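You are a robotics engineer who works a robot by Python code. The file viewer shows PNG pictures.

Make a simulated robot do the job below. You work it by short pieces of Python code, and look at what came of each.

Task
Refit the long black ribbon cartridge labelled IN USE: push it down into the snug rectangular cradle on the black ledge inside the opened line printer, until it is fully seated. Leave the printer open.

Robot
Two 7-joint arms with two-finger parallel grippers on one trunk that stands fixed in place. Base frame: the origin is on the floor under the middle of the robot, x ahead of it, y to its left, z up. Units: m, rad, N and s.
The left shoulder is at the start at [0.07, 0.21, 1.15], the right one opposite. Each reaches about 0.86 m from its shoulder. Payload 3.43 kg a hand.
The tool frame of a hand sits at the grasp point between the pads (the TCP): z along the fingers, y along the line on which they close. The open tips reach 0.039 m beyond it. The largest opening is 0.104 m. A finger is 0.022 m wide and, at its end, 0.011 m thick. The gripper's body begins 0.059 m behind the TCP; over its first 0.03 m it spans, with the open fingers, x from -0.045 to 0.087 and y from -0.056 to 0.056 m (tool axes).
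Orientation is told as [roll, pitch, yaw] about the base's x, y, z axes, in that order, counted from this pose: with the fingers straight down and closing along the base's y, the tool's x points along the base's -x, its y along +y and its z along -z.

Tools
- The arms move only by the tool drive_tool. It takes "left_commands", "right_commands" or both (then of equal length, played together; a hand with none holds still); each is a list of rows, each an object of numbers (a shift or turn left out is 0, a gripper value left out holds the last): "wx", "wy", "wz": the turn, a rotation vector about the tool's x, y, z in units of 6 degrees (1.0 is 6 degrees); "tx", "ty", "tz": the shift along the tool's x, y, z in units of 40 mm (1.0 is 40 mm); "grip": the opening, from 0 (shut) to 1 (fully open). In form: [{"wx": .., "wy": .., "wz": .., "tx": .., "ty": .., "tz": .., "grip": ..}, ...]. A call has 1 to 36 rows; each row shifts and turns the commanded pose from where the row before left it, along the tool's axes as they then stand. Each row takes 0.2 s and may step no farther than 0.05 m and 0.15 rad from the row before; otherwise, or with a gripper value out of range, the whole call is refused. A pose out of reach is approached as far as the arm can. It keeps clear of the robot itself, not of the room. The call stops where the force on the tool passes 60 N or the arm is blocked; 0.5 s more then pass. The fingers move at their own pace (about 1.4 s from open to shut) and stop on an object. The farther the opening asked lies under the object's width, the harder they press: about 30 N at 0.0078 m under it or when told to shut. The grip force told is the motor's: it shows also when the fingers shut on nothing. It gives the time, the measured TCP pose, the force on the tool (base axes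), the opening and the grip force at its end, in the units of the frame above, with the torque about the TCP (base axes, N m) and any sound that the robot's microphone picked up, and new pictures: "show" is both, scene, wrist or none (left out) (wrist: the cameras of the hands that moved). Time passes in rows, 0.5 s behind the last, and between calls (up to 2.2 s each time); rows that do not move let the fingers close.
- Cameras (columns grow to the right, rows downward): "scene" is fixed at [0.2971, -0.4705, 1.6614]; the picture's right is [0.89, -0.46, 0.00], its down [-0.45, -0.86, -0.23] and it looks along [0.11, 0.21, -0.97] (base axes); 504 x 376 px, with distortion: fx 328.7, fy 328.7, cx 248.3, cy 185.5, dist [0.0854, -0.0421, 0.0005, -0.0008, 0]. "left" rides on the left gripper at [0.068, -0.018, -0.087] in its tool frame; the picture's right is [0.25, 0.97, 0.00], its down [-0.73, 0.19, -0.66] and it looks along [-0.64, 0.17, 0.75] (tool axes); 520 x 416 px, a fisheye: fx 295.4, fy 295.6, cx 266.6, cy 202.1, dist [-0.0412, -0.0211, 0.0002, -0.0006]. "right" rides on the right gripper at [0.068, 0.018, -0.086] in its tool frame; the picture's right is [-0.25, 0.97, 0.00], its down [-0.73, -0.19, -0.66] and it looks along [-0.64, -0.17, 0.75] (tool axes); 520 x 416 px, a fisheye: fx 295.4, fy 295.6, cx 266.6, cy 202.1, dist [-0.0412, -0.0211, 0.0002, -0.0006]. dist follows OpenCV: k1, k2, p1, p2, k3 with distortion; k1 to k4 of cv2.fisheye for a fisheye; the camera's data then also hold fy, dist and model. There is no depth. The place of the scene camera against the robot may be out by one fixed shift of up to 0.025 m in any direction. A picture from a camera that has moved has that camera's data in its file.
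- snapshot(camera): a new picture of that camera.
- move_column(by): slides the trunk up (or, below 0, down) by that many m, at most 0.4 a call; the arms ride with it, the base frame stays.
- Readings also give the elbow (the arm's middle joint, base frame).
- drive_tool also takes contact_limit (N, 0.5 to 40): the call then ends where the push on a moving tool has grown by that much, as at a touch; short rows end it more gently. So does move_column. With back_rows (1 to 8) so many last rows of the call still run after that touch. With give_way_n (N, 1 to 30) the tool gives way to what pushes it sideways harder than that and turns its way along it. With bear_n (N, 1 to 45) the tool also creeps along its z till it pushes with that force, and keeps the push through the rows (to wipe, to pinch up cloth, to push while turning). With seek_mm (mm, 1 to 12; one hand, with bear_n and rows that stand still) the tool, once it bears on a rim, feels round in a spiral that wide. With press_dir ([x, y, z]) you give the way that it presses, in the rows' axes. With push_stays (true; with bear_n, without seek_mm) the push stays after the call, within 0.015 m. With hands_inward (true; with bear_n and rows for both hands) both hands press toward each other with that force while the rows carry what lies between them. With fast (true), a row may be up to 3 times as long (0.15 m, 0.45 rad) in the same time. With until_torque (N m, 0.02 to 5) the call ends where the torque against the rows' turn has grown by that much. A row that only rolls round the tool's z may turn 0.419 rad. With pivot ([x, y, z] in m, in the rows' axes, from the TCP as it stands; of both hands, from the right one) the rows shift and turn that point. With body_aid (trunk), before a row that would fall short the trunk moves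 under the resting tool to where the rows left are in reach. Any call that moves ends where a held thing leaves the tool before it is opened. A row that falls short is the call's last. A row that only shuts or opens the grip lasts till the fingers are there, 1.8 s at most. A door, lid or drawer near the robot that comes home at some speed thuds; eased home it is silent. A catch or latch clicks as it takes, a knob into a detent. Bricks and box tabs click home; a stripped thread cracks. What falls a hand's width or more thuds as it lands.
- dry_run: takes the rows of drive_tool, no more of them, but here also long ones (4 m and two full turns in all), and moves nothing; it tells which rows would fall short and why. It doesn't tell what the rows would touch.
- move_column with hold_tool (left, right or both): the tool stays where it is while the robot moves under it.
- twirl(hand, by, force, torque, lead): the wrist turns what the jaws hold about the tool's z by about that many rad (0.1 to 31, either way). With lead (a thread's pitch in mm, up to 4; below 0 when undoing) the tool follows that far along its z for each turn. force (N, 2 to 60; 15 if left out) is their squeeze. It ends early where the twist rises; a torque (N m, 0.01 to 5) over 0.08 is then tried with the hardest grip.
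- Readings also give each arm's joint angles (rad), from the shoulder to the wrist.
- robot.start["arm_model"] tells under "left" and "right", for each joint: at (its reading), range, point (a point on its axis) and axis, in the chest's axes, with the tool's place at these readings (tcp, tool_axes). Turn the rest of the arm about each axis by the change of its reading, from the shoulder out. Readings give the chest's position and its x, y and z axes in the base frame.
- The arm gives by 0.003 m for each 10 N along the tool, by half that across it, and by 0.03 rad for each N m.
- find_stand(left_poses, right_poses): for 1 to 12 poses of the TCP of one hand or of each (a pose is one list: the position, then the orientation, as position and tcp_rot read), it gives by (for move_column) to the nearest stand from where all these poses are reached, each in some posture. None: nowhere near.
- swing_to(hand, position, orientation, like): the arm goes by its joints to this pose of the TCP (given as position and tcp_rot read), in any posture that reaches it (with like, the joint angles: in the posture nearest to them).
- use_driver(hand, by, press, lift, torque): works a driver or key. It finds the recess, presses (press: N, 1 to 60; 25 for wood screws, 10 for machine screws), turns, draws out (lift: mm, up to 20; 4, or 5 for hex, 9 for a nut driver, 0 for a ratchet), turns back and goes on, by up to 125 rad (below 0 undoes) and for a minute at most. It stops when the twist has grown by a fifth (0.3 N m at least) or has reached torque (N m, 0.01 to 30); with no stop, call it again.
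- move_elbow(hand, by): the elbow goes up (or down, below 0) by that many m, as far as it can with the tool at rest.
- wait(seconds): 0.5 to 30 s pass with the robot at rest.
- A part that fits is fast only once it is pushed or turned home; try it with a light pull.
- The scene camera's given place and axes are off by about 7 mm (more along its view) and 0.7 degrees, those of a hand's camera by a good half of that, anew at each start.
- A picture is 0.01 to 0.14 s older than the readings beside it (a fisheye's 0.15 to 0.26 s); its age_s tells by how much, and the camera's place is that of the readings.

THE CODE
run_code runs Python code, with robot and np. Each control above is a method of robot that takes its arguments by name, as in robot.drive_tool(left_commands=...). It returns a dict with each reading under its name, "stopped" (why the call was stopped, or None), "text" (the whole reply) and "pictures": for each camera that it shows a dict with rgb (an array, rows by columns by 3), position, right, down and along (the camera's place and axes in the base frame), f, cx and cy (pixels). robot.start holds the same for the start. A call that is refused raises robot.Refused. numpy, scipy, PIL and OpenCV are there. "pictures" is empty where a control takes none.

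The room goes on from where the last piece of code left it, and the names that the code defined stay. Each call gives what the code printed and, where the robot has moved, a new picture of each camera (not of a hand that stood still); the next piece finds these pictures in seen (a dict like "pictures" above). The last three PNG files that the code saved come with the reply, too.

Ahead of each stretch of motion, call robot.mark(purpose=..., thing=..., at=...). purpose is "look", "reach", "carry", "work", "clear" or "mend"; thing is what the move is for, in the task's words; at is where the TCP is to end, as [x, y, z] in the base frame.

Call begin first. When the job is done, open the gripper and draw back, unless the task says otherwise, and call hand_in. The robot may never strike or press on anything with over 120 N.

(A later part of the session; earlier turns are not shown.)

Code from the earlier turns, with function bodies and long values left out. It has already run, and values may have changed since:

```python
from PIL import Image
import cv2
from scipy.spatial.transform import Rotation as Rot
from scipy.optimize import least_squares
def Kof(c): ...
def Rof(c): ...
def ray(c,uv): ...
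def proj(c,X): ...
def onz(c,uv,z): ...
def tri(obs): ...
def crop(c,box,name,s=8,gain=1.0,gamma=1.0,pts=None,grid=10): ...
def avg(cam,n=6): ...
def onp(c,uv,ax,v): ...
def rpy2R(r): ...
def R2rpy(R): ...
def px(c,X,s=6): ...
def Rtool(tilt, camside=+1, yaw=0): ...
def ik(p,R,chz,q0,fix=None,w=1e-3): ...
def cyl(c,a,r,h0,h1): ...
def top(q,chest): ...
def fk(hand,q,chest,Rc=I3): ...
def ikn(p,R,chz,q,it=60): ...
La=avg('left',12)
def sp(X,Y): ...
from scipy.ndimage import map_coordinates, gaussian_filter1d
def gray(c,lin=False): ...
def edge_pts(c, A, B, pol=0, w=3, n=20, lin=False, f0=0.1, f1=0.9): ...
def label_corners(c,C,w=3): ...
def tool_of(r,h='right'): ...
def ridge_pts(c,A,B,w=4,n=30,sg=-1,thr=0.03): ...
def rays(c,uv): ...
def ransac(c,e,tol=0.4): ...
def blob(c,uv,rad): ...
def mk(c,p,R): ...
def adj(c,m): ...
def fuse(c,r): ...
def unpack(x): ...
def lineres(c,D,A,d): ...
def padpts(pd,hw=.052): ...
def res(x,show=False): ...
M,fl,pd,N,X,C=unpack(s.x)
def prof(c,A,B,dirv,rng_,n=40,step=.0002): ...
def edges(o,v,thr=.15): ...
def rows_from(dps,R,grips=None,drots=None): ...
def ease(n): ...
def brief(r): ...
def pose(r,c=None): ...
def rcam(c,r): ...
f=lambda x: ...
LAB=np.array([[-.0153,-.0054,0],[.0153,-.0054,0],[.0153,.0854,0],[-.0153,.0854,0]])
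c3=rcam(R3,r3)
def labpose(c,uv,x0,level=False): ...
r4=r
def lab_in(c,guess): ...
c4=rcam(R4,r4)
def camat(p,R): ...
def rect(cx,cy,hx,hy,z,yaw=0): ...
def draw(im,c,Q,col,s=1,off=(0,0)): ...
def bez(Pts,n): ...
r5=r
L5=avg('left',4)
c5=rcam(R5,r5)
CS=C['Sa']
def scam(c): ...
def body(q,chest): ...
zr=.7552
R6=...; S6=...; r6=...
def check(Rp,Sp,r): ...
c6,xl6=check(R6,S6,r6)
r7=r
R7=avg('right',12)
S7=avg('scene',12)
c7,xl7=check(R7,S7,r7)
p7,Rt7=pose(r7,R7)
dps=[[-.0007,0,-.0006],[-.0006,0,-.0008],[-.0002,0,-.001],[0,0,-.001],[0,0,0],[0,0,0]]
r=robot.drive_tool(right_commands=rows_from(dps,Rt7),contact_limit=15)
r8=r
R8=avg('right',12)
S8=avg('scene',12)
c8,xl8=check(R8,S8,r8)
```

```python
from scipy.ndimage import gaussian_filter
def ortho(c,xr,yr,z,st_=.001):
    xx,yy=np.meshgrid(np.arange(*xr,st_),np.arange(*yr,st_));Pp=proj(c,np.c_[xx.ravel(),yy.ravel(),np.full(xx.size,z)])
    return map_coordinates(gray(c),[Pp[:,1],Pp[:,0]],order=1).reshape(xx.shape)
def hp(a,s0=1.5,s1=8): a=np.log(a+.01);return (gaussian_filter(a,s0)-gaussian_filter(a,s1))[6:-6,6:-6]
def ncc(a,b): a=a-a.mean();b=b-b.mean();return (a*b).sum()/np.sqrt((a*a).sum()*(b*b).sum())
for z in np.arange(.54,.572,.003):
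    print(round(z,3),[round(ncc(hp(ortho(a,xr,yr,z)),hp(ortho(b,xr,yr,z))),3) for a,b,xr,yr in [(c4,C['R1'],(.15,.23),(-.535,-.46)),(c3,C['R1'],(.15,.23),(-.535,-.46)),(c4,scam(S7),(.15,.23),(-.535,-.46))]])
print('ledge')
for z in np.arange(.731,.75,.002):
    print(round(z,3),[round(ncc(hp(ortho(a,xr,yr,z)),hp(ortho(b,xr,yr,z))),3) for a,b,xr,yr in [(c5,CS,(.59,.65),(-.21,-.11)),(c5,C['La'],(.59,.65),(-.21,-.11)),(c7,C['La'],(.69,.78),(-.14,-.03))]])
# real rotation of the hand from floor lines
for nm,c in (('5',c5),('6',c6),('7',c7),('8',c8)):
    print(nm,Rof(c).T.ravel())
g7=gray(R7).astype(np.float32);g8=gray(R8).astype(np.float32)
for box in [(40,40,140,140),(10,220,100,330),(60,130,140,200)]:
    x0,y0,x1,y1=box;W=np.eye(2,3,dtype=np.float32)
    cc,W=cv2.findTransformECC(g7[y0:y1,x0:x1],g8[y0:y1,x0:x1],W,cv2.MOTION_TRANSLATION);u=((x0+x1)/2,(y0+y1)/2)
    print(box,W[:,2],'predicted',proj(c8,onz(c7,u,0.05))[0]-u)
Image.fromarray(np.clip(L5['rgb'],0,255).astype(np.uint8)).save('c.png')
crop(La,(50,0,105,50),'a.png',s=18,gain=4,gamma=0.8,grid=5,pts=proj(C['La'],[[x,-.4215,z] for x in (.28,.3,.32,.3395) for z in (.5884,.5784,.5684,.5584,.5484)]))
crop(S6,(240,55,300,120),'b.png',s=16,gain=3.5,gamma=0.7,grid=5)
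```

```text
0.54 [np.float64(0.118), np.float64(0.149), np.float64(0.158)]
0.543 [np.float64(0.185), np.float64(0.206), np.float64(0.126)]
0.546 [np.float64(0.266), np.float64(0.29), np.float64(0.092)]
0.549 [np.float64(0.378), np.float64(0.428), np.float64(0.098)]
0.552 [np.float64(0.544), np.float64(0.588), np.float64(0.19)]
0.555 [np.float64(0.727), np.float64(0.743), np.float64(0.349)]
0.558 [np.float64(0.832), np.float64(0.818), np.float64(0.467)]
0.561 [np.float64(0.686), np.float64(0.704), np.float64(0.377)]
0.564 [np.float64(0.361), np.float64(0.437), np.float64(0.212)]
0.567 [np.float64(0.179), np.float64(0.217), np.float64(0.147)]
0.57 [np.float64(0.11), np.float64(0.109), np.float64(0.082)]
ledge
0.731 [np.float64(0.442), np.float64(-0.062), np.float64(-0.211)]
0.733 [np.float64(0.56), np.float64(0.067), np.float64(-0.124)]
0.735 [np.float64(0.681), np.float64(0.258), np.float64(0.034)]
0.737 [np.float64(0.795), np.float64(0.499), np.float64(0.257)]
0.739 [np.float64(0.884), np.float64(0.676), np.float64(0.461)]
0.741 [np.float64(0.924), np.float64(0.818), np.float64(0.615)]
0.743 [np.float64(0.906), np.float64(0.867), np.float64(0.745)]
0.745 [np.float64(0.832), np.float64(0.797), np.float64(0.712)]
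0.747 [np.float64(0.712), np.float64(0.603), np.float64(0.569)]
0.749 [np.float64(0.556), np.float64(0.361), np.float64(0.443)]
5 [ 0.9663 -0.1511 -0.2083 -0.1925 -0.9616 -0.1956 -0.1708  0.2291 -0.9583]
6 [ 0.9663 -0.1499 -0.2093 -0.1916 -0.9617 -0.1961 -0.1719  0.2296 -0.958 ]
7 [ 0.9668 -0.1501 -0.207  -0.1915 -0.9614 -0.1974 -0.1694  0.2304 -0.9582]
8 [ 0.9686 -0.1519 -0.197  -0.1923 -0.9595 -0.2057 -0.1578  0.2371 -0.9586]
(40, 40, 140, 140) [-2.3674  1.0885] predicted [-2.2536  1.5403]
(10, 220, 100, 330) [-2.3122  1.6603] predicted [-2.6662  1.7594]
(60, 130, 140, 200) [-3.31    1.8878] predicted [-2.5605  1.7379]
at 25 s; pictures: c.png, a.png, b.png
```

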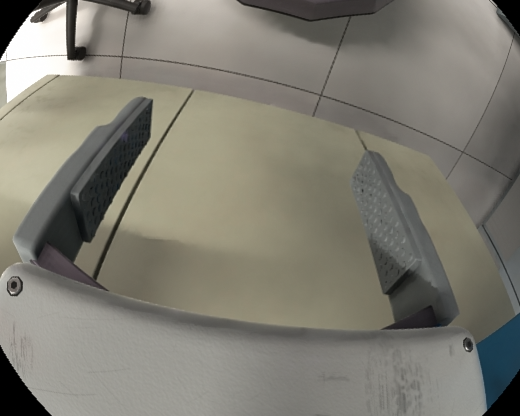

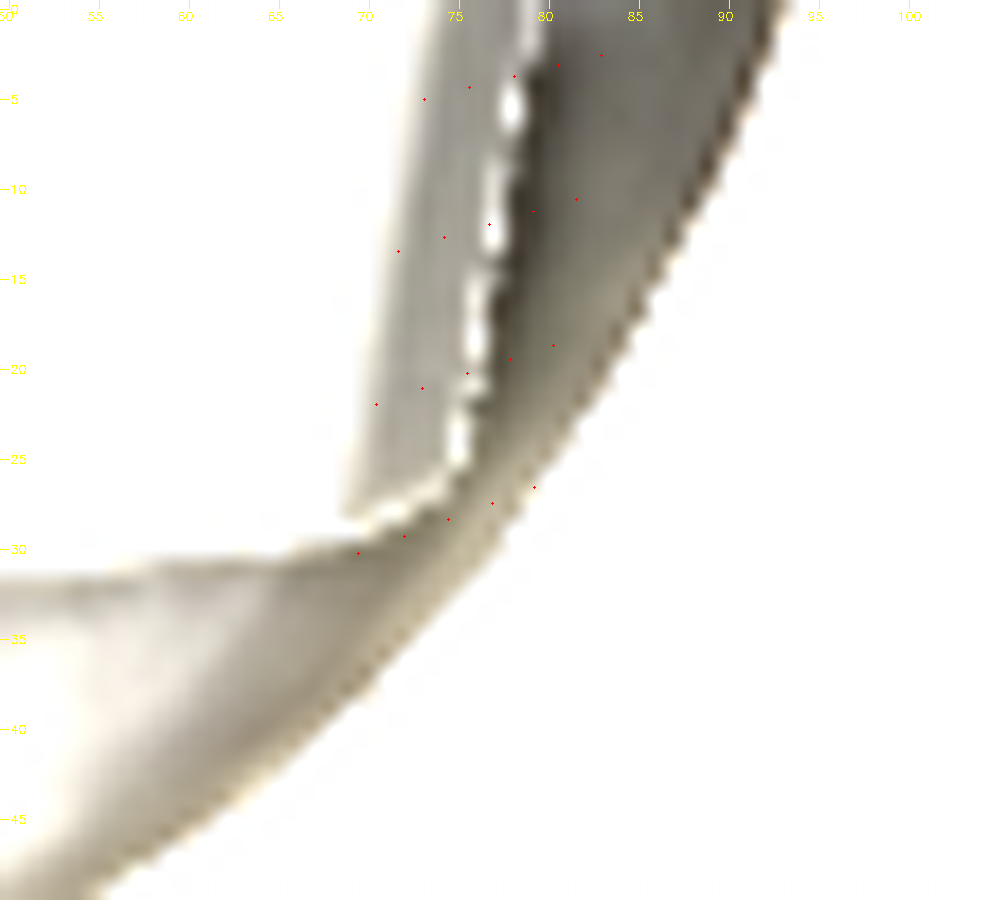

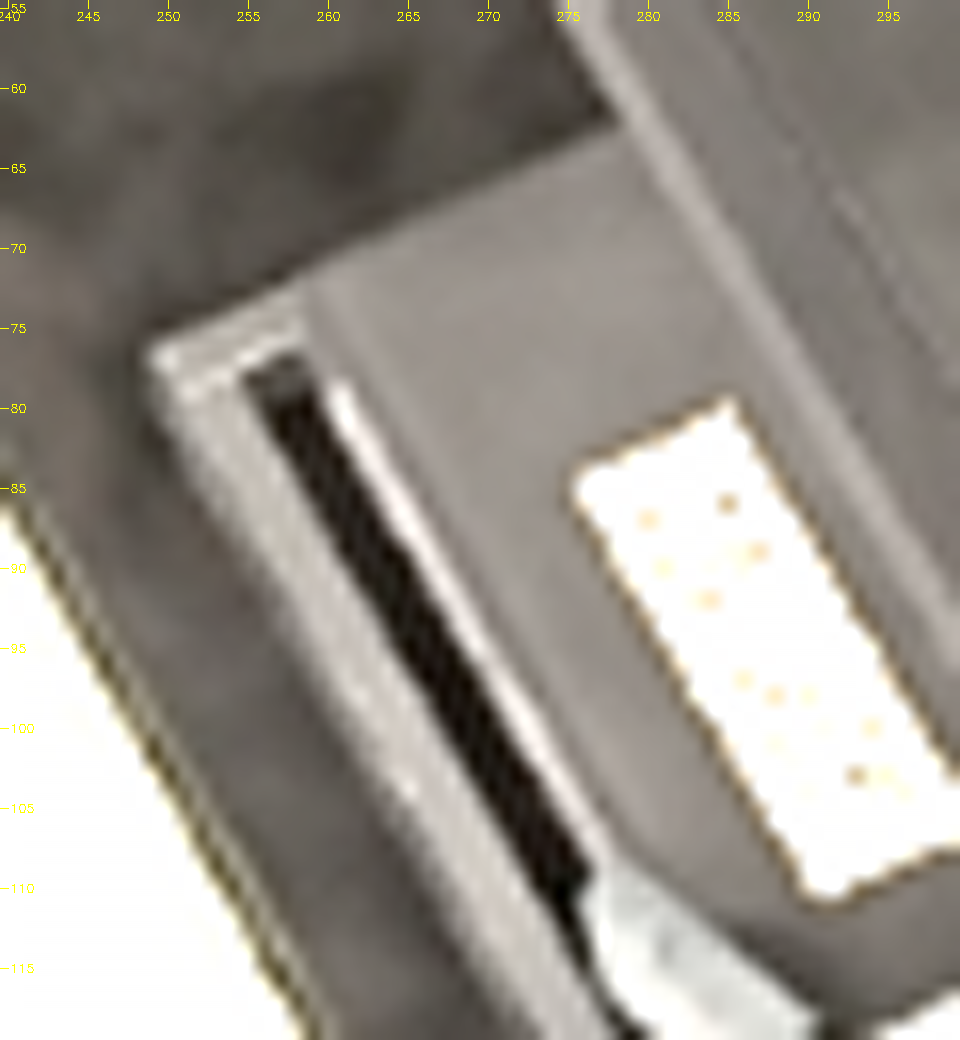

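```python
robot.mark(purpose='reach',thing='upper edge of the ribbon cartridge, to push it home clear of the rim',at=[0.616,-0.158,0.795])
rows=rows_from([[.0006,0,.002],[.0006,0,.0018]],Rt7)+[{'grip':0.85}]
r=robot.drive_tool(right_commands=rows);brief(r);r9=r
R9=avg('right',12);S9=avg('scene',12)
def lab_auto(c):
    g=gray(c);m=(g>.5*(g[100:170,280:300].max()+g[190:230,250:300].mean())*.85).astype(np.uint8)
    m=cv2.morphologyEx(m,cv2.MORPH_CLOSE,np.ones((7,7),np.uint8));n,lb=cv2.connectedComponents(m);k=lb[100,255]
    ct=max(cv2.findContours((lb==k).astype(np.uint8),cv2.RETR_EXTERNAL,cv2.CHAIN_APPROX_NONE)[0],key=len)[:,0].astype(float)
    q=[ct[(ct@d).argmax()] for d in ([-.8,1.2],[1.2,.8],[.8,-1.2],[-1.2,-.8])]
    return lab_in(c,lab_in(c,q))
def check(Rp,Sp,r):
    c=rcam(Rp,r);uv=lab_auto(Rp);xl,e=labpose(c,uv,[.616,-.145,.78]);print('label (hand cam)',xl,round(e,2))
    for y0,y1 in [(-.09,-.07),(-.05,-.03)]:
        print(y0,'far',edges(*prof(c,[0,y0,zr],[0,y1,zr],[1,0,0],(.655,.685)),thr=.3),'near',edges(*prof(c,[0,y0,zr],[0,y1,zr],[1,0,0],(.55,.575)),thr=.3))
    Lw=xl[:3]+Rot.from_rotvec(xl[3:]).apply(LAB);us=label_corners(scam(Sp),Lw,w=2.2)
    W=np.array([onz(CS,u,z) for u,z in zip(us,Lw[:,2])]);print('label (scene)',W.mean(0)-[0,.04,0],us.mean(0))
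    return c,xl
c9,xl9=check(R9,S9,r9)
```

```text
{'stopped': None, 'time': 26.3, 'right_position': [0.6171, -0.162, 0.7888], 'right_tcp_rot': [0.013, 0.945, -1.565], 'right_contact_force': [3.7, -0.9, 2.2], 'right_torque': [0.03, -0.16, -0.09], 'right_grip_width': 0.0873, 'right_finger_force': 0.1, 'right_joint angles': [-0.991, 2.548, 0.529, 1.29, 0.372, 1.061, -1.377], 'right_elbow': [0.3371, -0.3958, 0.998], "right joints allow a turn about the tool's z of": [4.887, -1.571], 'chest position': [0.0026, -0.0018, 0.85]}
[]
label (hand cam) [ 0.6165 -0.1449  0.7685  0.0023  0.0007 -0.0019] 0.12
-0.09 far [(0.6614, 14.2), (0.673, -25.9)] near [(0.558, 27.9), (0.5694, -25.0), (0.5736, 10.9)]
-0.05 far [(0.6578, -7.8), (0.6614, 11.2), (0.673, -24.3)] near [(0.5582, 21.2), (0.5696, -19.6), (0.5734, 10.7)]
label (scene) [ 0.6158 -0.147   0.7686] [286.421  100.5409]
at 26 s; pictures: scene, right
```

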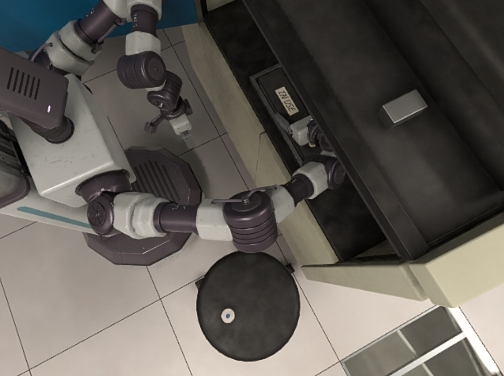

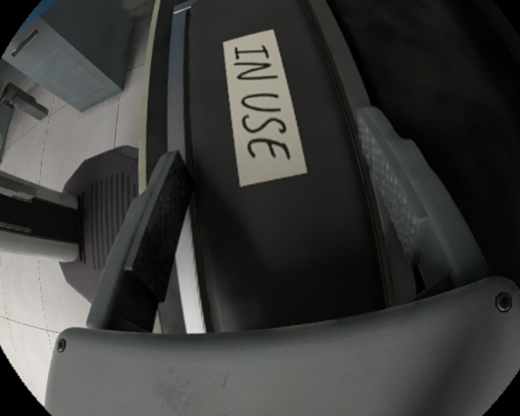

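```python
R9b=avg('right',16);S9b=avg('scene',16);c9,xl9=check(R9b,S9b,r9)
print(R9b['position'],R9['position'])
for z in np.arange(.735,.747,.002):
    print(round(z,3),[float(round(ncc(hp(ortho(a,xr,yr,z)),hp(ortho(b,xr,yr,z))),3)) for a,b,xr,yr in [(c9,C['La'],(.69,.78),(-.14,-.03)),(CS,C['La'],(.56,.65),(.04,.2)),(CS,C['Ra'],(.56,.65),(-.52,-.34)),(C['R1'],C['Ra'],(.55,.62),(-.5,-.34))]])
crop(R9b,(140,0,440,340),'a.png',s=4,gain=2.5,gamma=.8,grid=20)
crop(S9b,(235,50,345,185),'b.png',s=8,gain=2,gamma=.8,grid=10)
```

```text
label (hand cam) [ 0.6165 -0.1449  0.7686  0.0015  0.0005 -0.0019] 0.16
-0.09 far [(0.6614, 14.5), (0.673, -26.5)] near [(0.558, 28.5), (0.5694, -25.5), (0.5736, 11.1)]
-0.05 far [(0.6578, -7.8), (0.6614, 11.3), (0.673, -24.8)] near [(0.5582, 21.6), (0.5696, -19.9), (0.5734, 10.9)]
label (scene) [ 0.6158 -0.147   0.7687] [286.4272 100.5394]
[ 0.6344 -0.1917  0.8938] [ 0.6344 -0.1917  0.8938]
0.735 [0.101, 0.757, 0.778, 0.807]
0.737 [0.291, 0.858, 0.869, 0.883]
0.739 [0.474, 0.927, 0.903, 0.911]
0.741 [0.604, 0.954, 0.87, 0.89]
0.743 [0.703, 0.934, 0.776, 0.829]
0.745 [0.661, 0.871, 0.641, 0.737]
0.747 [0.522, 0.777, 0.492, 0.625]
at 26 s; pictures: a.png, b.png
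```

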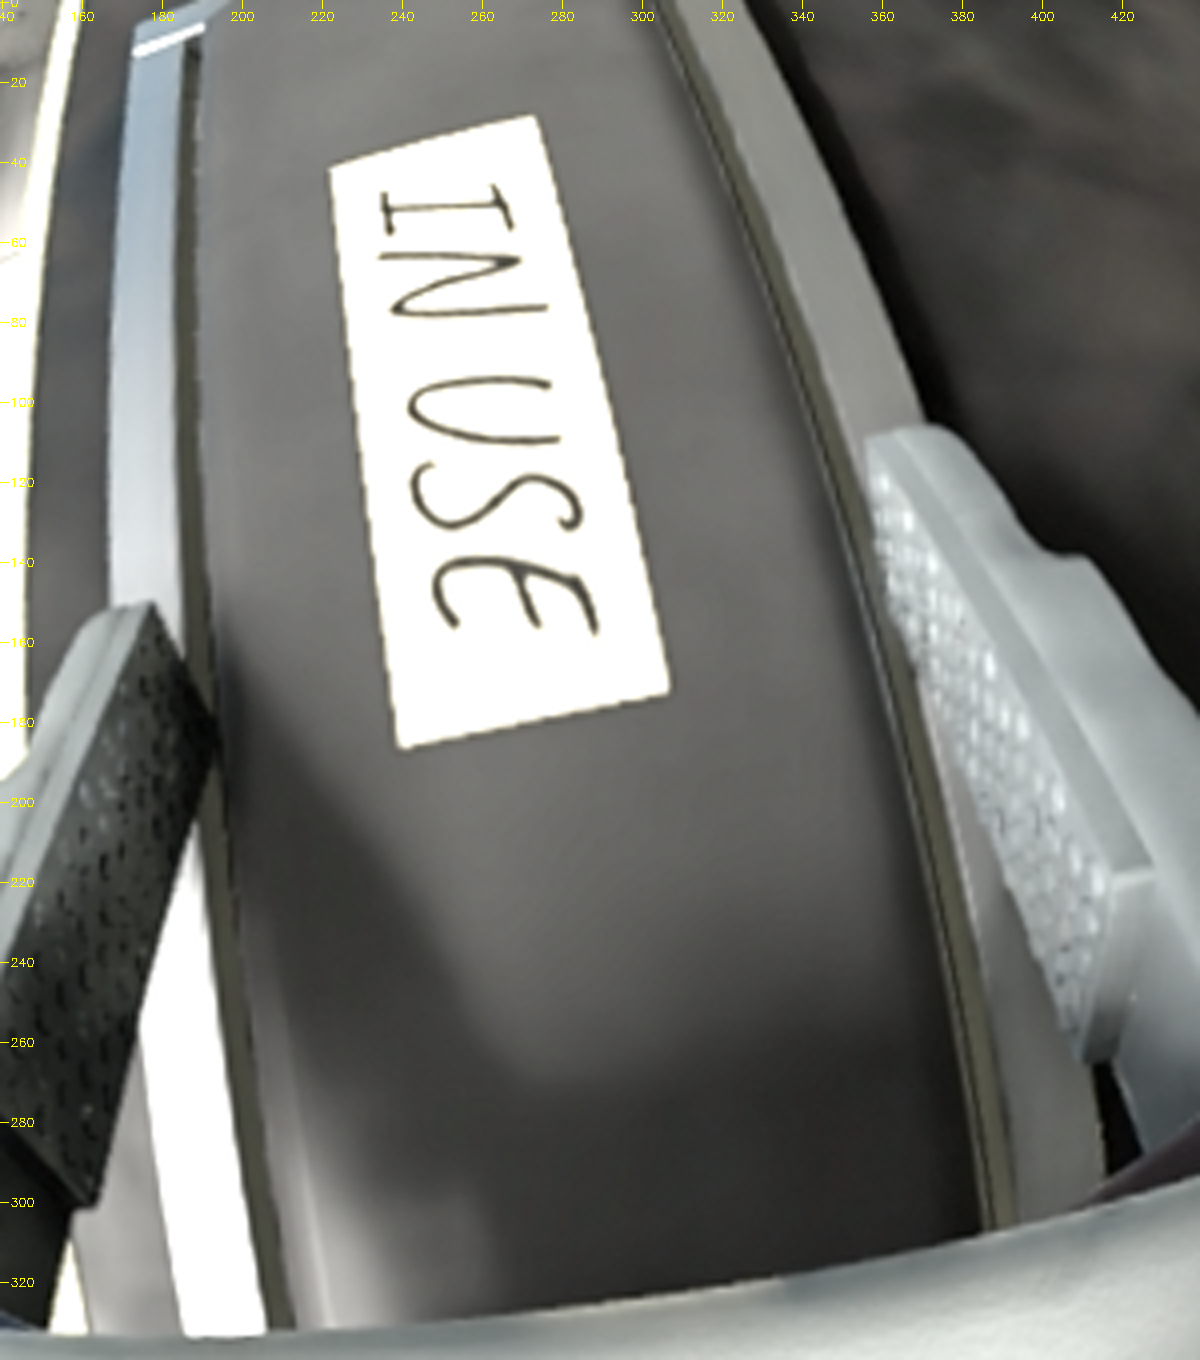

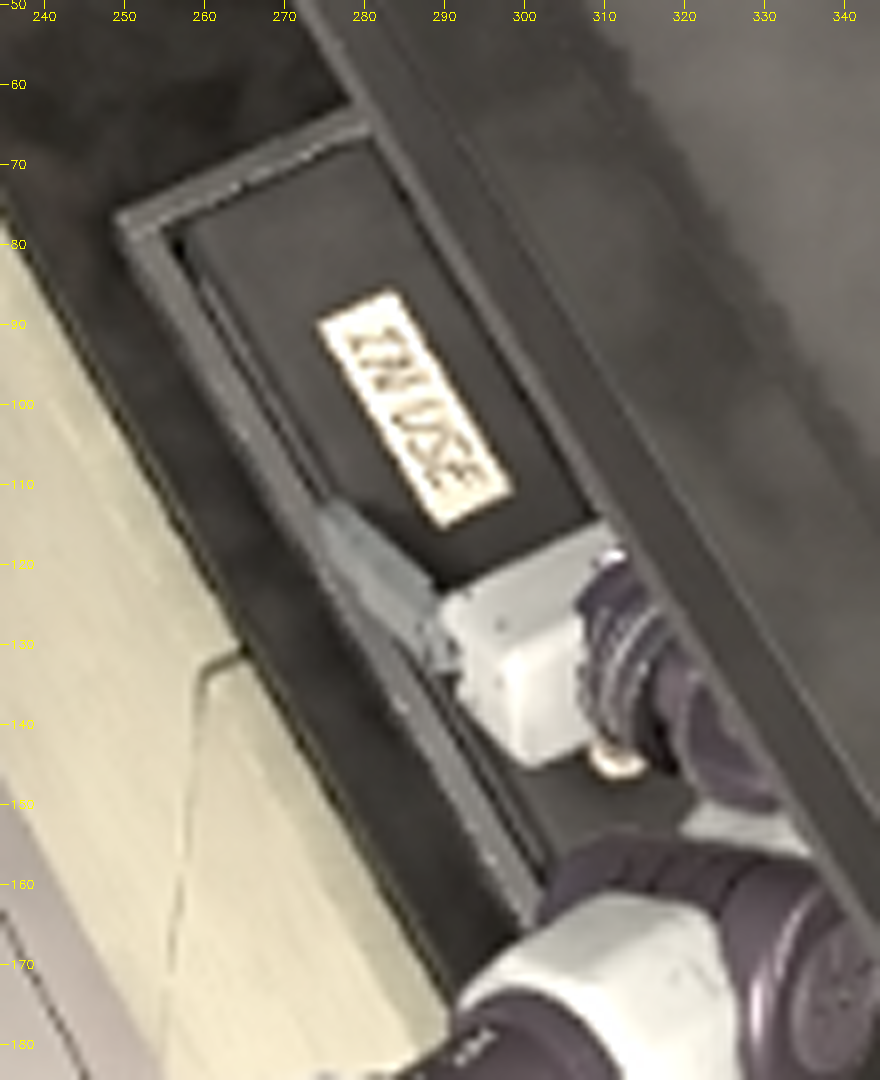

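```python
rows=rows_from([[0,0,.002],[-.0012,0,.002]],Rt7)+[{'grip':0.0}]
r=robot.drive_tool(right_commands=rows);brief(r);r10=r
R10=avg('right',12);S10=avg('scene',12);c10,xl10=check(R10,S10,r10)
```

```text
{'stopped': None, 'time': 28.1, 'right_position': [0.6155, -0.1622, 0.7904], 'right_tcp_rot': [0.009, 0.945, -1.564], 'right_contact_force': [0.7, 0.3, -0.1], 'right_torque': [-0.26, -0.12, 0.04], 'right_grip_width': 0.0803, 'right_finger_force': 29.2, 'right_joint angles': [-0.981, 2.548, 0.527, 1.299, 0.372, 1.063, -1.375], 'right_elbow': [0.3376, -0.394, 0.9984], "right joints allow a turn about the tool's z of": [4.887, -1.571], 'chest position': [0.0025, -0.0016, 0.85]}
[]
label (hand cam) [ 0.6143 -0.1455  0.7675  0.0098  0.0018 -0.0027] 0.08
-0.09 far [(0.6556, -11.9), (0.6568, 13.4), (0.66, 14.4), (0.6716, -25.8)] near [(0.5572, 28.2), (0.5686, -26.6), (0.5716, 13.1)]
-0.05 far [(0.6556, -12.3), (0.657, 12.0), (0.6602, 12.8), (0.6718, -23.9)] near [(0.5572, 22.2), (0.5686, -20.9), (0.5714, 12.2)]
label (scene) [ 0.615  -0.147   0.7679] [286.1332 100.7968]
at 28 s; pictures: scene, right
```

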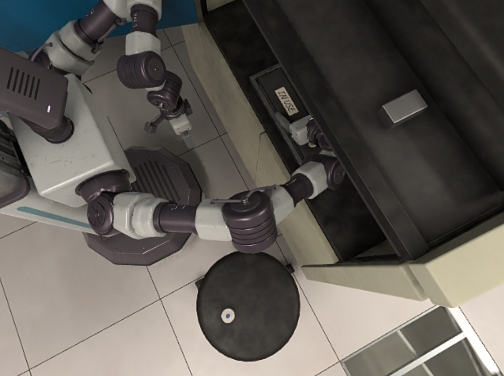

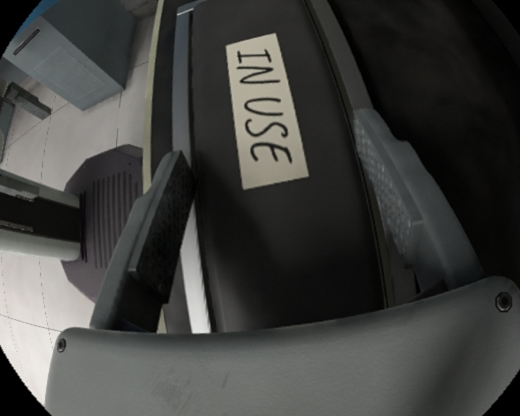

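```python
p10,Rt10=pose(r10,R10);DN=[float(v) for v in Rt10.T@[0,0,-1]];print(DN);uv10=lab_auto(R10)
robot.mark(purpose='work',thing='push the ribbon cartridge home in the cradle',at=[0.6155,-0.162,0.789])
r=robot.drive_tool(right_commands=[{'tz':0.0}]*10,bear_n=30,press_dir=DN);brief(r);r11=r
R11=avg('right',12);S11=avg('scene',12);c11,xl11=check(R11,S11,r11);print(lab_auto(R11)-uv10)
```

```text
[-0.8102051677902089, -0.004499552792723229, 0.5861291155630338]
{'stopped': None, 'time': 30.3, 'right_position': [0.6135, -0.1623, 0.7892], 'right_tcp_rot': [0.028, 0.968, -1.547], 'right_contact_force': [-1.3, 0.7, 29.6], 'right_mean force': [-0.55, -0.37, 24.65], 'right_torque': [0.56, 0.22, -0.01], 'right_grip_width': 0.0803, 'right_finger_force': 29.5, 'right_joint angles': [-1.011, 2.536, 0.543, 1.285, 0.393, 1.065, -1.377], 'right_elbow': [0.3384, -0.3978, 0.9888], "right joints allow a turn about the tool's z of": [4.887, -1.571], 'chest position': [-0.0011, -0.001, 0.8506]}
[]
label (hand cam) [ 0.6134 -0.1447  0.7671  0.0069 -0.0005 -0.0031] 0.05
-0.09 far [(0.656, 14.0), (0.6594, 13.5), (0.671, -26.0)] near [(0.557, 27.1), (0.5682, -27.4), (0.571, 13.6)]
-0.05 far [(0.656, 14.0), (0.6596, 11.5), (0.6712, -24.1)] near [(0.557, 22.0), (0.5684, -22.1), (0.571, 12.7)]
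label (scene) [ 0.615  -0.1469  0.7674] [286.1074 100.8394]
[[-0.5598 -0.7614]
 [-0.033  -0.5861]
 [ 0.6991  1.7955]
 [ 0.8983  1.3704]]
at 30 s; pictures: scene
```

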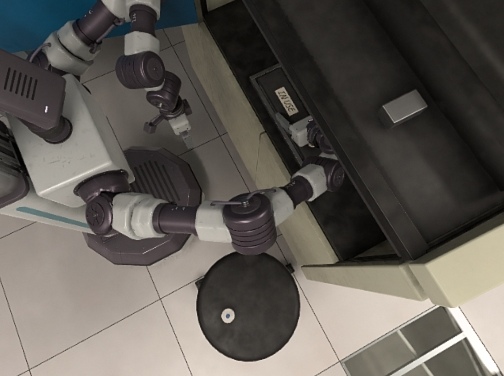

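```python
r=robot.wait(seconds=0.5);brief(r);r12=r
```

```text
{'stopped': None, 'time': 30.8, 'right_position': [0.6135, -0.1623, 0.7892], 'right_tcp_rot': [0.028, 0.968, -1.547], 'right_contact_force': [-1.6, -0.6, 30.5], 'right_mean force': [-1.4, -0.23, 30.49], 'right_torque': [0.59, 0.2, -0.07], 'right_grip_width': 0.0803, 'right_finger_force': 29.3, 'right_joint angles': [-1.011, 2.536, 0.543, 1.285, 0.393, 1.065, -1.377], 'right_elbow': [0.3384, -0.3978, 0.9888], 'chest position': [-0.0011, -0.001, 0.8506]}
[]
at 31 s; pictures: scene
```

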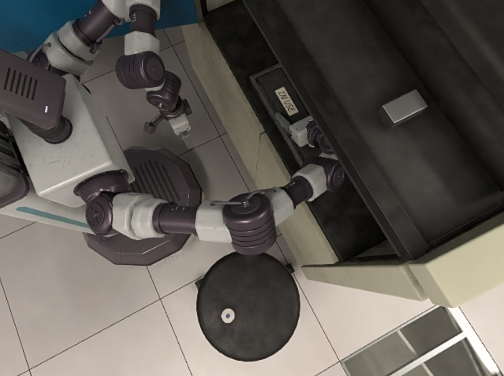

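```python
r=robot.drive_tool(right_commands=[{'tz':0.0}]*5,bear_n=42,press_dir=DN);brief(r);r13=r
R13=avg('right',8);S13=avg('scene',12);c13,xl13=check(R13,S13,r13);print(lab_auto(R13)-uv10)
robot.mark(purpose='work',thing='ease off and check the ribbon cartridge with a light pull',at=[0.6155,-0.162,0.791])
r=robot.drive_tool(right_commands=rows_from([[0,0,.0025]]*4+[[0,0,0]]*2,Rt10));brief(r);r14=r
```

```text
{'stopped': None, 'time': 32.1, 'right_position': [0.6141, -0.1624, 0.786], 'right_tcp_rot': [0.021, 0.973, -1.549], 'right_contact_force': [-1.6, -3.3, 42.4], 'right_mean force': [-1.22, -1.75, 36.36], 'right_torque': [0.73, 0.61, -0.02], 'right_grip_width': 0.0803, 'right_finger_force': 29.6, 'right_joint angles': [-1.026, 2.534, 0.55, 1.274, 0.398, 1.07, -1.375], 'right_elbow': [0.3421, -0.4, 0.9847], "right joints allow a turn about the tool's z of": [4.887, -1.571], 'chest position': [-0.0008, -0.001, 0.8508]}
[]
label (hand cam) [ 0.6131 -0.145   0.767   0.0079  0.0021  0.0004] 0.05
-0.09 far [(0.6554, 14.6), (0.659, 14.3), (0.6706, -26.7)] near [(0.5566, 29.5), (0.568, -26.3), (0.5704, 14.3)]
-0.05 far [(0.6556, 13.9), (0.6592, 11.4), (0.6706, -24.6)] near [(0.5566, 22.5), (0.568, -21.0), (0.5702, 13.8)]
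label (scene) [ 0.6148 -0.1471  0.7673] [286.0915 100.9288]
[[-2.5844 -3.069 ]
 [-0.4741 -3.1769]
 [-0.1756 -1.7814]
 [-0.5527 -1.8324]]
{'stopped': None, 'time': 33.4, 'right_position': [0.6142, -0.1624, 0.786], 'right_tcp_rot': [0.016, 0.972, -1.552], 'right_contact_force': [-1.6, -1.2, 21.6], 'right_mean force': [-1.71, -1.49, 21.48], 'right_torque': [0.68, 0.21, 0.03], 'right_grip_width': 0.0803, 'right_finger_force': 29.5, 'right_joint angles': [-1.016, 2.534, 0.545, 1.285, 0.394, 1.065, -1.377], 'right_elbow': [0.3387, -0.3987, 0.9862], "right joints allow a turn about the tool's z of": [4.887, -1.571], 'chest position': [0.0008, -0.0014, 0.8501]}
[]
at 33 s; pictures: scene, right
```

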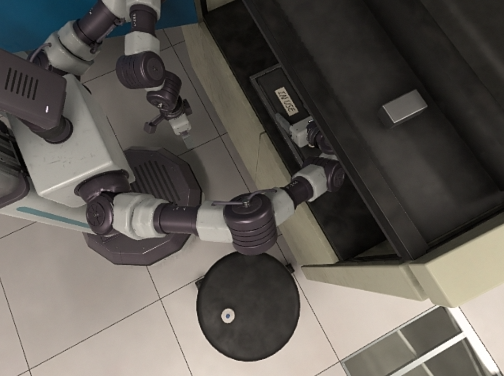

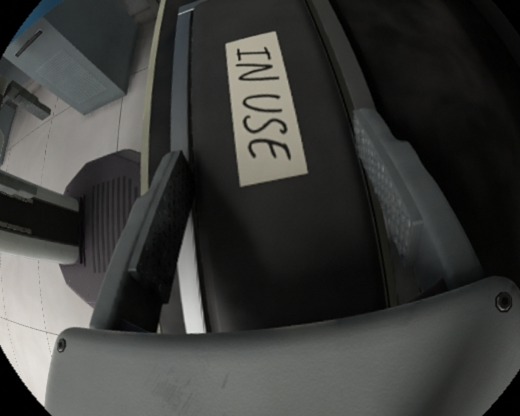

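```python
r=robot.drive_tool(right_commands=rows_from([[0,0,.003]]*3+[[0,0,.002],[0,0,.001],[0,0,.001]]+[[0,0,0]]*3,Rt10));brief(r);r15=r
R15=avg('right',8);S15=avg('scene',12);c15,xl15=check(R15,S15,r15)
```

```text
{'stopped': None, 'time': 35.3, 'right_position': [0.6148, -0.1621, 0.7881], 'right_tcp_rot': [0.002, 0.949, -1.568], 'right_contact_force': [-0.2, 0.3, -0.7], 'right_mean force': [-0.44, -0.05, 0.07], 'right_torque': [0.09, 0.0, 0.06], 'right_grip_width': 0.0803, 'right_finger_force': 29.9, 'right_joint angles': [-0.99, 2.546, 0.527, 1.295, 0.379, 1.065, -1.374], 'right_elbow': [0.3389, -0.3958, 0.9969], "right joints allow a turn about the tool's z of": [4.887, -1.571], 'chest position': [0.003, -0.0002, 0.8506]}
[]
label (hand cam) [ 0.6141 -0.1446  0.769   0.0005  0.0067 -0.0007] 0.07
-0.09 far [(0.6554, -12.3), (0.6566, 14.1), (0.66, 13.4), (0.6716, -26.2)] near [(0.5572, 29.0), (0.5684, -27.3), (0.5706, 13.9)]
-0.05 far [(0.6554, -13.6), (0.6566, 13.1), (0.66, 11.7), (0.6716, -25.1)] near [(0.557, 22.8), (0.5684, -21.1), (0.5708, 12.9)]
label (scene) [ 0.615  -0.1474  0.769 ] [286.2619 100.7136]
at 35 s; pictures: scene
```

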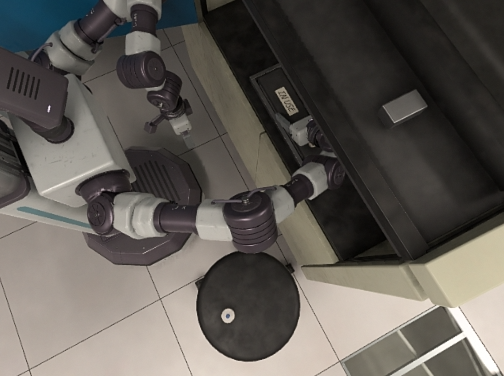

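```python
r=robot.drive_tool(right_commands=rows_from([[0,0,.0015],[0,0,.0015],[0,0,.001]]+[[0,0,0]]*3,Rt10));brief(r);r16=r
R16=avg('right',8);S16=avg('scene',12);c16,xl16=check(R16,S16,r16);print(lab_auto(R16)-lab_auto(R15))
```

```text
{'stopped': None, 'time': 36.6, 'right_position': [0.6143, -0.1625, 0.7908], 'right_tcp_rot': [0.002, 0.943, -1.567], 'right_contact_force': [-0.4, 0.2, -0.2], 'right_mean force': [-0.02, 0.03, -0.32], 'right_torque': [-0.04, -0.02, 0.02], 'right_grip_width': 0.0803, 'right_finger_force': 29.6, 'right_joint angles': [-0.981, 2.548, 0.525, 1.295, 0.375, 1.07, -1.368], 'right_elbow': [0.3356, -0.3959, 0.9999], "right joints allow a turn about the tool's z of": [4.887, -1.571], 'chest position': [0.0031, -0.0002, 0.8506]}
[]
label (hand cam) [ 0.6139 -0.1455  0.7721 -0.0051  0.0085 -0.0016] 0.06
-0.09 far [(0.6566, 11.1), (0.6712, -25.9)] near [(0.5576, 27.0), (0.5684, -17.4)]
-0.05 far [(0.6556, -8.6), (0.6566, 10.2), (0.6602, 8.0), (0.6714, -24.8)] near [(0.5576, 22.1), (0.5686, -13.6)]
label (scene) [ 0.6151 -0.1473  0.7718] [286.3936 100.1969]
[[ 0.     -0.0042]
 [-0.021   0.0082]
 [ 0.0392  0.0038]
 [-0.0231 -0.0159]]
at 37 s; pictures: scene, right
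```

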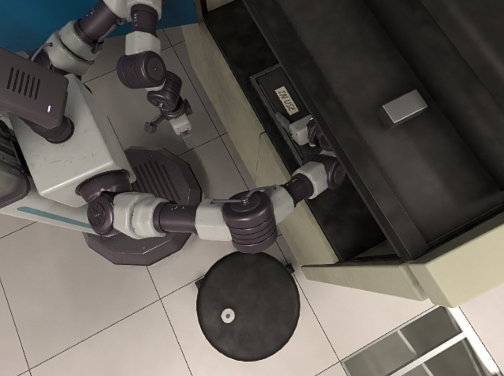

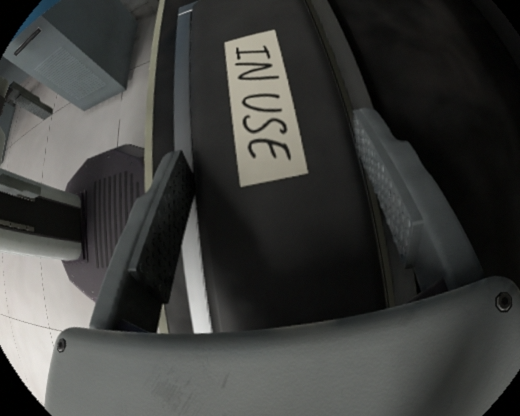

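```python
RS=dict(r4=r4,r5=r5,r6=r6,r7=r7,r8=r8,r9=r9,r10=r10,r11=r11,r12=r12,r13=r13,r14=r14,r15=r15,r16=r16)
for k,v in RS.items(): print(k,v['time'],'L',v.get('left_mean force'),v['left_contact_force'],'R',v.get('right_mean force'),v['right_contact_force'],v['right_torque'])
print(r11['text']);print(set().union(*[set(v) for v in RS.values()]))
# cartridge pose against the cradle, from each hand picture alone
HX,CXc,YL=0.057,0.6146,0.0110
def relpose(Rp,r,verbose=False):
    c=rcam(Rp,r);obs=[]
    for x,pol,segs in ((CXc-HX,0,[(-.203,-.185),(-.1,-.0)]),(CXc+HX,0,[(-.09,-.025)])):
        for y0,y1 in segs:
            for ya in np.arange(y0,y1-.005,.012):
                o,v=prof(c,[0,ya,zr],[0,ya+.012,zr],[1,0,0],(x-.003,x+.003),step=.00005);d=gaussian_filter1d(v,6,order=1)*(1 if x<.6 else -1)
                obs.append((x,rays(c,proj(c,[o[d.argmax()],ya+.006,zr]))))
    uv=lab_auto(Rp)
    def f(m):
        cc=adj(c,m);return np.concatenate([np.concatenate([lineres(cc,D,[x,0,zr],[0,1,0]) for x,D in obs])/.15,m/([.001]*3+[.0015]*3)])
    m=least_squares(f,np.zeros(6),x_scale=.001,loss='soft_l1').x
    return labpose(adj(c,m),uv,[.615,-.145,.77])[0],labpose(adj(c,m),uv,[.615,-.145,.77],True)[0][:3]
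for k,Rp in (('r7',R7),('r8',R8),('r9',R9b),('r10',R10),('r11',R11),('r13',R13),('r15',R15),('r16',R16)): print(k,*relpose(Rp,RS[k]))
```

```text
r4 14.7 L [0.07, 0.36, -0.05] [0.2, 0.6, -0.5] R [-0.09, -0.14, 0.82] [-0.6, -0.6, 2.1] [-0.48, -0.01, -0.05]
r5 18.7 L None [-0.8, -0.5, -0.5] R None [0.3, 0.2, -2.1] [-0.05, -0.02, -0.03]
r6 21.5 L None [-0.2, 0.0, 0.8] R None [0.6, 0.2, -2.5] [-0.02, 0.01, 0.01]
r7 24.0 L None [-0.6, 1.2, -0.2] R None [-0.9, -1.0, -0.8] [-0.05, -0.06, 0.01]
r8 25.4 L [-0.43, -0.18, 0.45] [0.5, 0.3, -1.3] R [4.42, 0.45, 7.41] [3.7, 0.6, 7.6] [0.12, -0.19, -0.13]
r9 26.3 L None [-1.0, 0.7, 0.0] R None [3.7, -0.9, 2.2] [0.03, -0.16, -0.09]
r10 28.1 L None [-0.1, -0.2, 0.0] R None [0.7, 0.3, -0.1] [-0.26, -0.12, 0.04]
r11 30.3 L [-0.01, 0.13, 0.02] [0.5, 0.2, -0.6] R [-0.55, -0.37, 24.65] [-1.3, 0.7, 29.6] [0.56, 0.22, -0.01]
r12 30.8 L [0.23, -0.09, 0.13] [-0.9, 0.5, 0.4] R [-1.4, -0.23, 30.49] [-1.6, -0.6, 30.5] [0.59, 0.2, -0.07]
r13 32.1 L [-0.15, -0.11, 0.26] [0.4, 0.2, 0.3] R [-1.22, -1.75, 36.36] [-1.6, -3.3, 42.4] [0.73, 0.61, -0.02]
r14 33.4 L [-0.12, 0.38, 0.01] [-0.3, 0.5, 0.8] R [-1.71, -1.49, 21.48] [-1.6, -1.2, 21.6] [0.68, 0.21, 0.03]
r15 35.3 L [-0.16, 0.06, 0.1] [-0.7, -0.1, 0.5] R [-0.44, -0.05, 0.07] [-0.2, 0.3, -0.7] [0.09, 0.0, 0.06]
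r16 36.6 L [0.48, 0.05, 0.13] [-0.1, -0.3, 0.2] R [-0.02, 0.03, -0.32] [-0.4, 0.2, -0.2] [-0.04, -0.02, 0.02]
time: 30.3
left_position: [0.3069, -0.0147, 0.7312]
left_tcp_rot: [0.003, -0.001, 0.0]
left_contact_force: [0.5, 0.2, -0.6]
left_mean force: [-0.01, 0.13, 0.02]
left_torque: [-0.01, 0.0, -0.03]
left_grip_width: 0.1038
left_finger_force: 0.1
left_joint angles: [2.058, 0.077, -1.426, 2.253, -1.381, 0.483, -2.452]
left_elbow: [0.3844, 0.2075, 1.0207]
right_position: [0.6135, -0.1623, 0.7892]
right_tcp_rot: [0.028, 0.968, -1.547]
right_contact_force: [-1.3, 0.7, 29.6]
right_mean force: [-0.55, -0.37, 24.65]
right_torque: [0.56, 0.22, -0.01]
right_grip_width: 0.0803
right_finger_force: 29.5
right_joint angles: [-1.011, 2.536, 0.543, 1.285, 0.393, 1.065, -1.377]
right_elbow: [0.3384, -0.3978, 0.9888]
right joints allow a turn about the tool's z of: [4.887, -1.571]
trunk travel left (down, up): [-0.345, 0.595]
chest position: [-0.0011, -0.001, 0.8506]
chest axes: [[1.0, 0.0, -0.0002], [0.0, 1.0, 0.0005], [0.0002, -0.0005, 1.0]]
{'right_tcp_rot', 'left_torque', 'right_mean force', 'time', 'chest position', 'right_contact_force', 'left_position', 'left_grip_width', "right joints allow a turn about the tool's z of", 'left_joint angles', 'right_elbow', 'right_torque', 'right_finger_force', 'left_elbow', 'left_tcp_rot', 'stopped', 'trunk travel left (down, up)', 'left_contact_force', 'right_position', 'pictures', 'left_mean force', 'text', 'right_grip_width', 'right_joint angles', 'chest axes', 'left_finger_force'}
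r7 [ 0.6161 -0.1448  0.7786  0.0069 -0.0018 -0.0032] [ 0.6162 -0.145   0.7793]
r8 [ 0.6162 -0.1447  0.7775  0.014  -0.0138 -0.0063] [ 0.6165 -0.1451  0.7788]
r9 [ 0.6155 -0.1448  0.7675  0.0017  0.0006 -0.0003] [ 0.6156 -0.1449  0.7677]
r10 [ 0.6143 -0.1456  0.767   0.0089  0.0018 -0.003 ] [ 0.6144 -0.1458  0.768 ]
r11 [ 0.614  -0.1448  0.7671  0.0067 -0.0007 -0.0019] [ 0.6141 -0.145   0.7678]
r13 [ 0.614  -0.1451  0.767   0.0075  0.0018  0.    ] [ 0.6141 -0.1454  0.7678]
r15 [ 0.6143 -0.1448  0.7685 -0.0007  0.0067 -0.0016] [ 0.6143 -0.1447  0.7685]
r16 [ 0.6141 -0.1455  0.7724 -0.0058  0.0085 -0.0022] [ 0.614  -0.1454  0.7718]
at 37 s; pictures: none, as the robot has not moved
```

```python
p16,Rt16=pose(r16,R16)
robot.mark(purpose='work',thing='lift the ribbon cartridge clear to press it home again',at=[0.6147,-0.1622,0.812])
w=ease(5)
rows=rows_from(np.vstack([np.outer(w,[.0003,.0003,.021]),np.zeros((3,3))]),Rt16,drots=np.vstack([np.outer(w,[.0125,-.008,0]),np.zeros((3,3))]))
r=robot.drive_tool(right_commands=rows);brief(r);r17=r
R17=avg('right',8);S17=avg('scene',12);c17,xl17=check(R17,S17,r17);print(lab_auto(R17)-lab_auto(R16))
```

```text
{'stopped': None, 'time': 38.3, 'right_position': [0.6151, -0.1631, 0.8136], 'right_tcp_rot': [0.013, 0.958, -1.559], 'right_contact_force': [-0.2, 0.3, -2.0], 'right_mean force': [-0.06, -0.67, -2.07], 'right_torque': [-0.03, -0.01, -0.01], 'right_grip_width': 0.0803, 'right_finger_force': 29.9, 'right_joint angles': [-0.962, 2.539, 0.555, 1.278, 0.374, 1.098, -1.339], 'right_elbow': [0.3325, -0.3978, 1.0021], "right joints allow a turn about the tool's z of": [5.061, -1.745], 'chest position': [0.0031, -0.0002, 0.8506]}
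[]
label (hand cam) [ 0.6147 -0.1457  0.7948  0.0092  0.0021 -0.0018] 0.04
-0.09 far [(0.661, -6.6), (0.6622, 7.8), (0.671, -13.1)] near [(0.5572, 25.5), (0.5598, -18.5)]
-0.05 far [(0.6608, -5.5), (0.6622, 9.1), (0.671, -13.5)] near [(0.5572, 19.9), (0.5596, -11.9)]
label (scene) [ 0.616  -0.1471  0.7952] [287.622   95.9267]
[[ 0.0189  0.0337]
 [ 0.021  -0.0276]
 [ 0.0005 -0.0053]
 [ 0.0118 -0.013 ]]
at 38 s; pictures: scene, right
```

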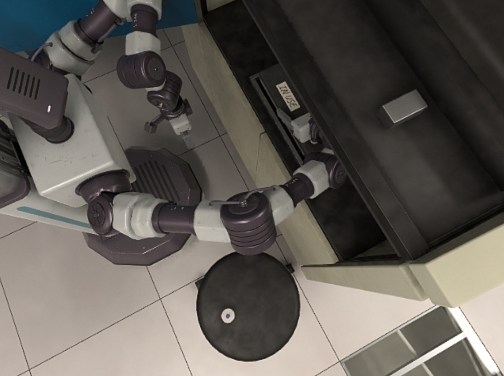

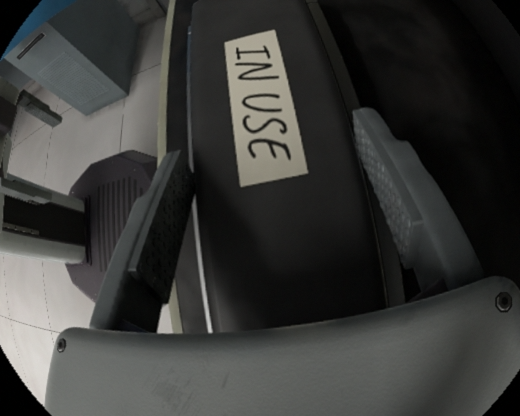

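```python
p17,Rt17=pose(r17,R17);DN=[float(v) for v in Rt17.T@[0,0,-1]]
robot.mark(purpose='work',thing='push the ribbon cartridge home in the cradle',at=[0.615,-0.1625,0.786])
r=robot.drive_tool(right_commands=rows_from(np.vstack([np.outer(ease(6),[-.0002,.0005,-.0225]),np.zeros((3,3))]),Rt17),contact_limit=12);brief(r);r18=r
R18=avg('right',8);S18=avg('scene',12);c18,xl18=check(R18,S18,r18);print(relpose(R18,r18))
```

```text
{'stopped': None, 'time': 40.4, 'right_position': [0.6149, -0.1611, 0.7904], 'right_tcp_rot': [0.013, 0.958, -1.559], 'right_contact_force': [0.5, 0.9, -1.8], 'right_mean force': [-0.11, 0.16, -1.91], 'right_torque': [-0.05, -0.02, -0.03], 'right_grip_width': 0.0803, 'right_finger_force': 29.6, 'right_joint angles': [-0.99, 2.541, 0.534, 1.295, 0.386, 1.061, -1.367], 'right_elbow': [0.3373, -0.3947, 0.9955], "right joints allow a turn about the tool's z of": [4.887, -1.571], 'chest position': [0.0031, -0.0002, 0.8506]}
[]
label (hand cam) [ 0.6142 -0.1447  0.7722  0.0098  0.0031 -0.0021] 0.06
-0.09 far [(0.6572, 9.4), (0.6708, -25.8)] near [(0.5568, 27.4), (0.568, -23.0), (0.5696, 10.7)]
-0.05 far [(0.6574, 8.7), (0.671, -23.4)] near [(0.5568, 21.8), (0.568, -15.6), (0.5696, 6.6)]
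label (scene) [ 0.6158 -0.146   0.7726] [286.4026  99.6085]
(array([ 0.6149, -0.1447,  0.7722,  0.0092,  0.0029, -0.0024]), array([ 0.615 , -0.1451,  0.7732]))
at 40 s; pictures: scene, right
```

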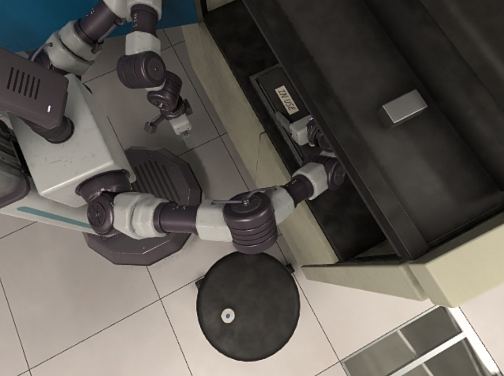

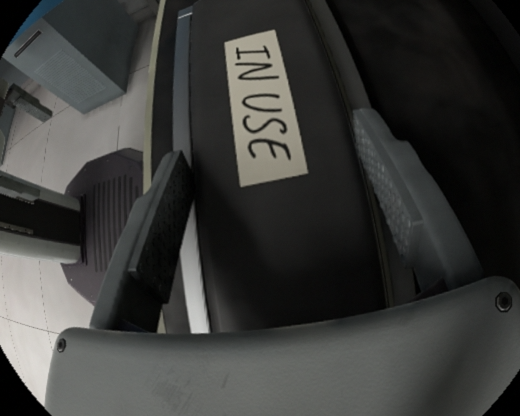

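```python
r=robot.drive_tool(right_commands=rows_from([[-.0002,-.0003,-.001]]*3+[[0,0,0]]*3,Rt17),contact_limit=12);brief(r);r19=r
R19=avg('right',8);S19=avg('scene',12);c19,xl19=check(R19,S19,r19);print(relpose(R19,r19))
```

```text
{'stopped': None, 'time': 41.8, 'right_position': [0.6141, -0.163, 0.7885], 'right_tcp_rot': [0.013, 0.958, -1.559], 'right_contact_force': [0.0, -0.5, -2.3], 'right_mean force': [0.51, -0.01, -2.24], 'right_torque': [0.0, -0.04, -0.02], 'right_grip_width': 0.0803, 'right_finger_force': 29.4, 'right_joint angles': [-0.993, 2.539, 0.529, 1.3, 0.389, 1.058, -1.372], 'right_elbow': [0.3363, -0.3991, 0.9919], "right joints allow a turn about the tool's z of": [4.887, -1.571], 'chest position': [0.0031, -0.0002, 0.8506]}
[]
label (hand cam) [ 0.6138 -0.1449  0.7691  0.0096  0.0028 -0.0014] 0.05
-0.09 far [(0.6564, 10.5), (0.6596, 13.5), (0.6712, -26.0)] near [(0.557, 27.1), (0.5684, -25.6), (0.5702, 13.7)]
-0.05 far [(0.6564, 8.7), (0.6598, 9.8), (0.6712, -23.8)] near [(0.557, 21.3), (0.5684, -20.6), (0.5702, 13.1)]
label (scene) [ 0.6151 -0.1473  0.7695] [286.2783 100.5747]
(array([ 0.6142, -0.145 ,  0.7691,  0.0087,  0.0027, -0.0022]), array([ 0.6143, -0.1452,  0.77  ]))
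at 42 s; pictures: scene, right
```

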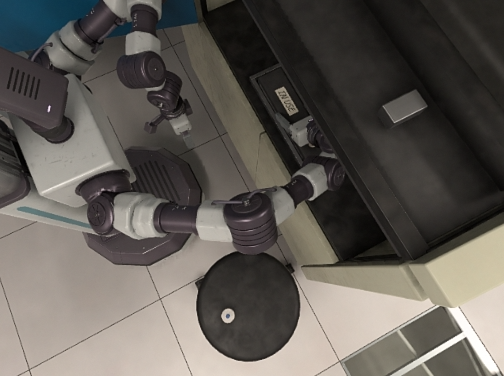

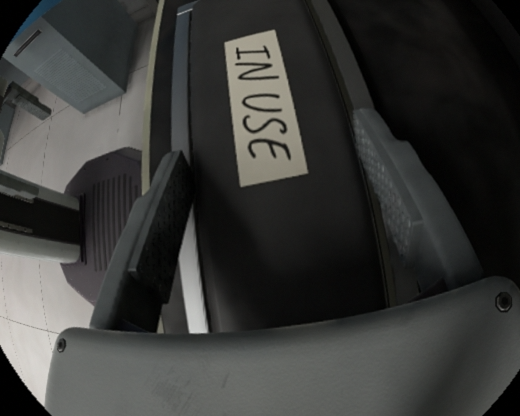

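```python
uv19=lab_auto(R19)
dps=[[0,0,-.001]]*2+[[0,0,-.0025]]*6+[[0,0,0]]*4
dws=[[0,0,0]]*2+[[-.023/6,.010/6,0]]*6+[[0,0,0]]*4
r=robot.drive_tool(right_commands=rows_from(dps,Rt17,drots=dws),contact_limit=38);brief(r);r20=r
R20=avg('right',8);S20=avg('scene',12);c20,xl20=check(R20,S20,r20);print(relpose(R20,r20));print(lab_auto(R20)-uv19)
```

```text
{'stopped': None, 'time': 44.4, 'right_position': [0.6152, -0.1631, 0.7871], 'right_tcp_rot': [0.013, 0.957, -1.559], 'right_contact_force': [0.3, -1.6, 28.2], 'right_mean force': [1.04, -1.73, 28.34], 'right_torque': [0.45, 0.22, -0.07], 'right_grip_width': 0.0803, 'right_finger_force': 29.2, 'right_joint angles': [-1.007, 2.545, 0.531, 1.285, 0.394, 1.063, -1.372], 'right_elbow': [0.3393, -0.3965, 0.988], "right joints allow a turn about the tool's z of": [4.887, -1.571], 'chest position': [0.0011, -0.0005, 0.8508]}
[]
label (hand cam) [ 0.6145 -0.1455  0.7674  0.0075  0.0019 -0.0015] 0.04
-0.09 far [(0.6558, -14.0), (0.657, 15.7), (0.6606, 14.0), (0.672, -26.0)] near [(0.5578, 28.7), (0.5692, -26.4), (0.5716, 13.7)]
-0.05 far [(0.6558, -14.3), (0.657, 13.7), (0.6606, 11.5), (0.6722, -24.3)] near [(0.5578, 23.3), (0.5692, -20.7), (0.5716, 13.6)]
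label (scene) [ 0.6148 -0.1476  0.7677] [286.1835 101.0242]
(array([ 0.6141, -0.1456,  0.7672,  0.0064,  0.002 , -0.0018]), array([ 0.6142, -0.1458,  0.7678]))
[[ 0.0335  0.0273]
 [ 0.0161 -0.0229]
 [ 0.0081  0.0556]
 [ 0.0061  0.0899]]
at 44 s; pictures: scene
```

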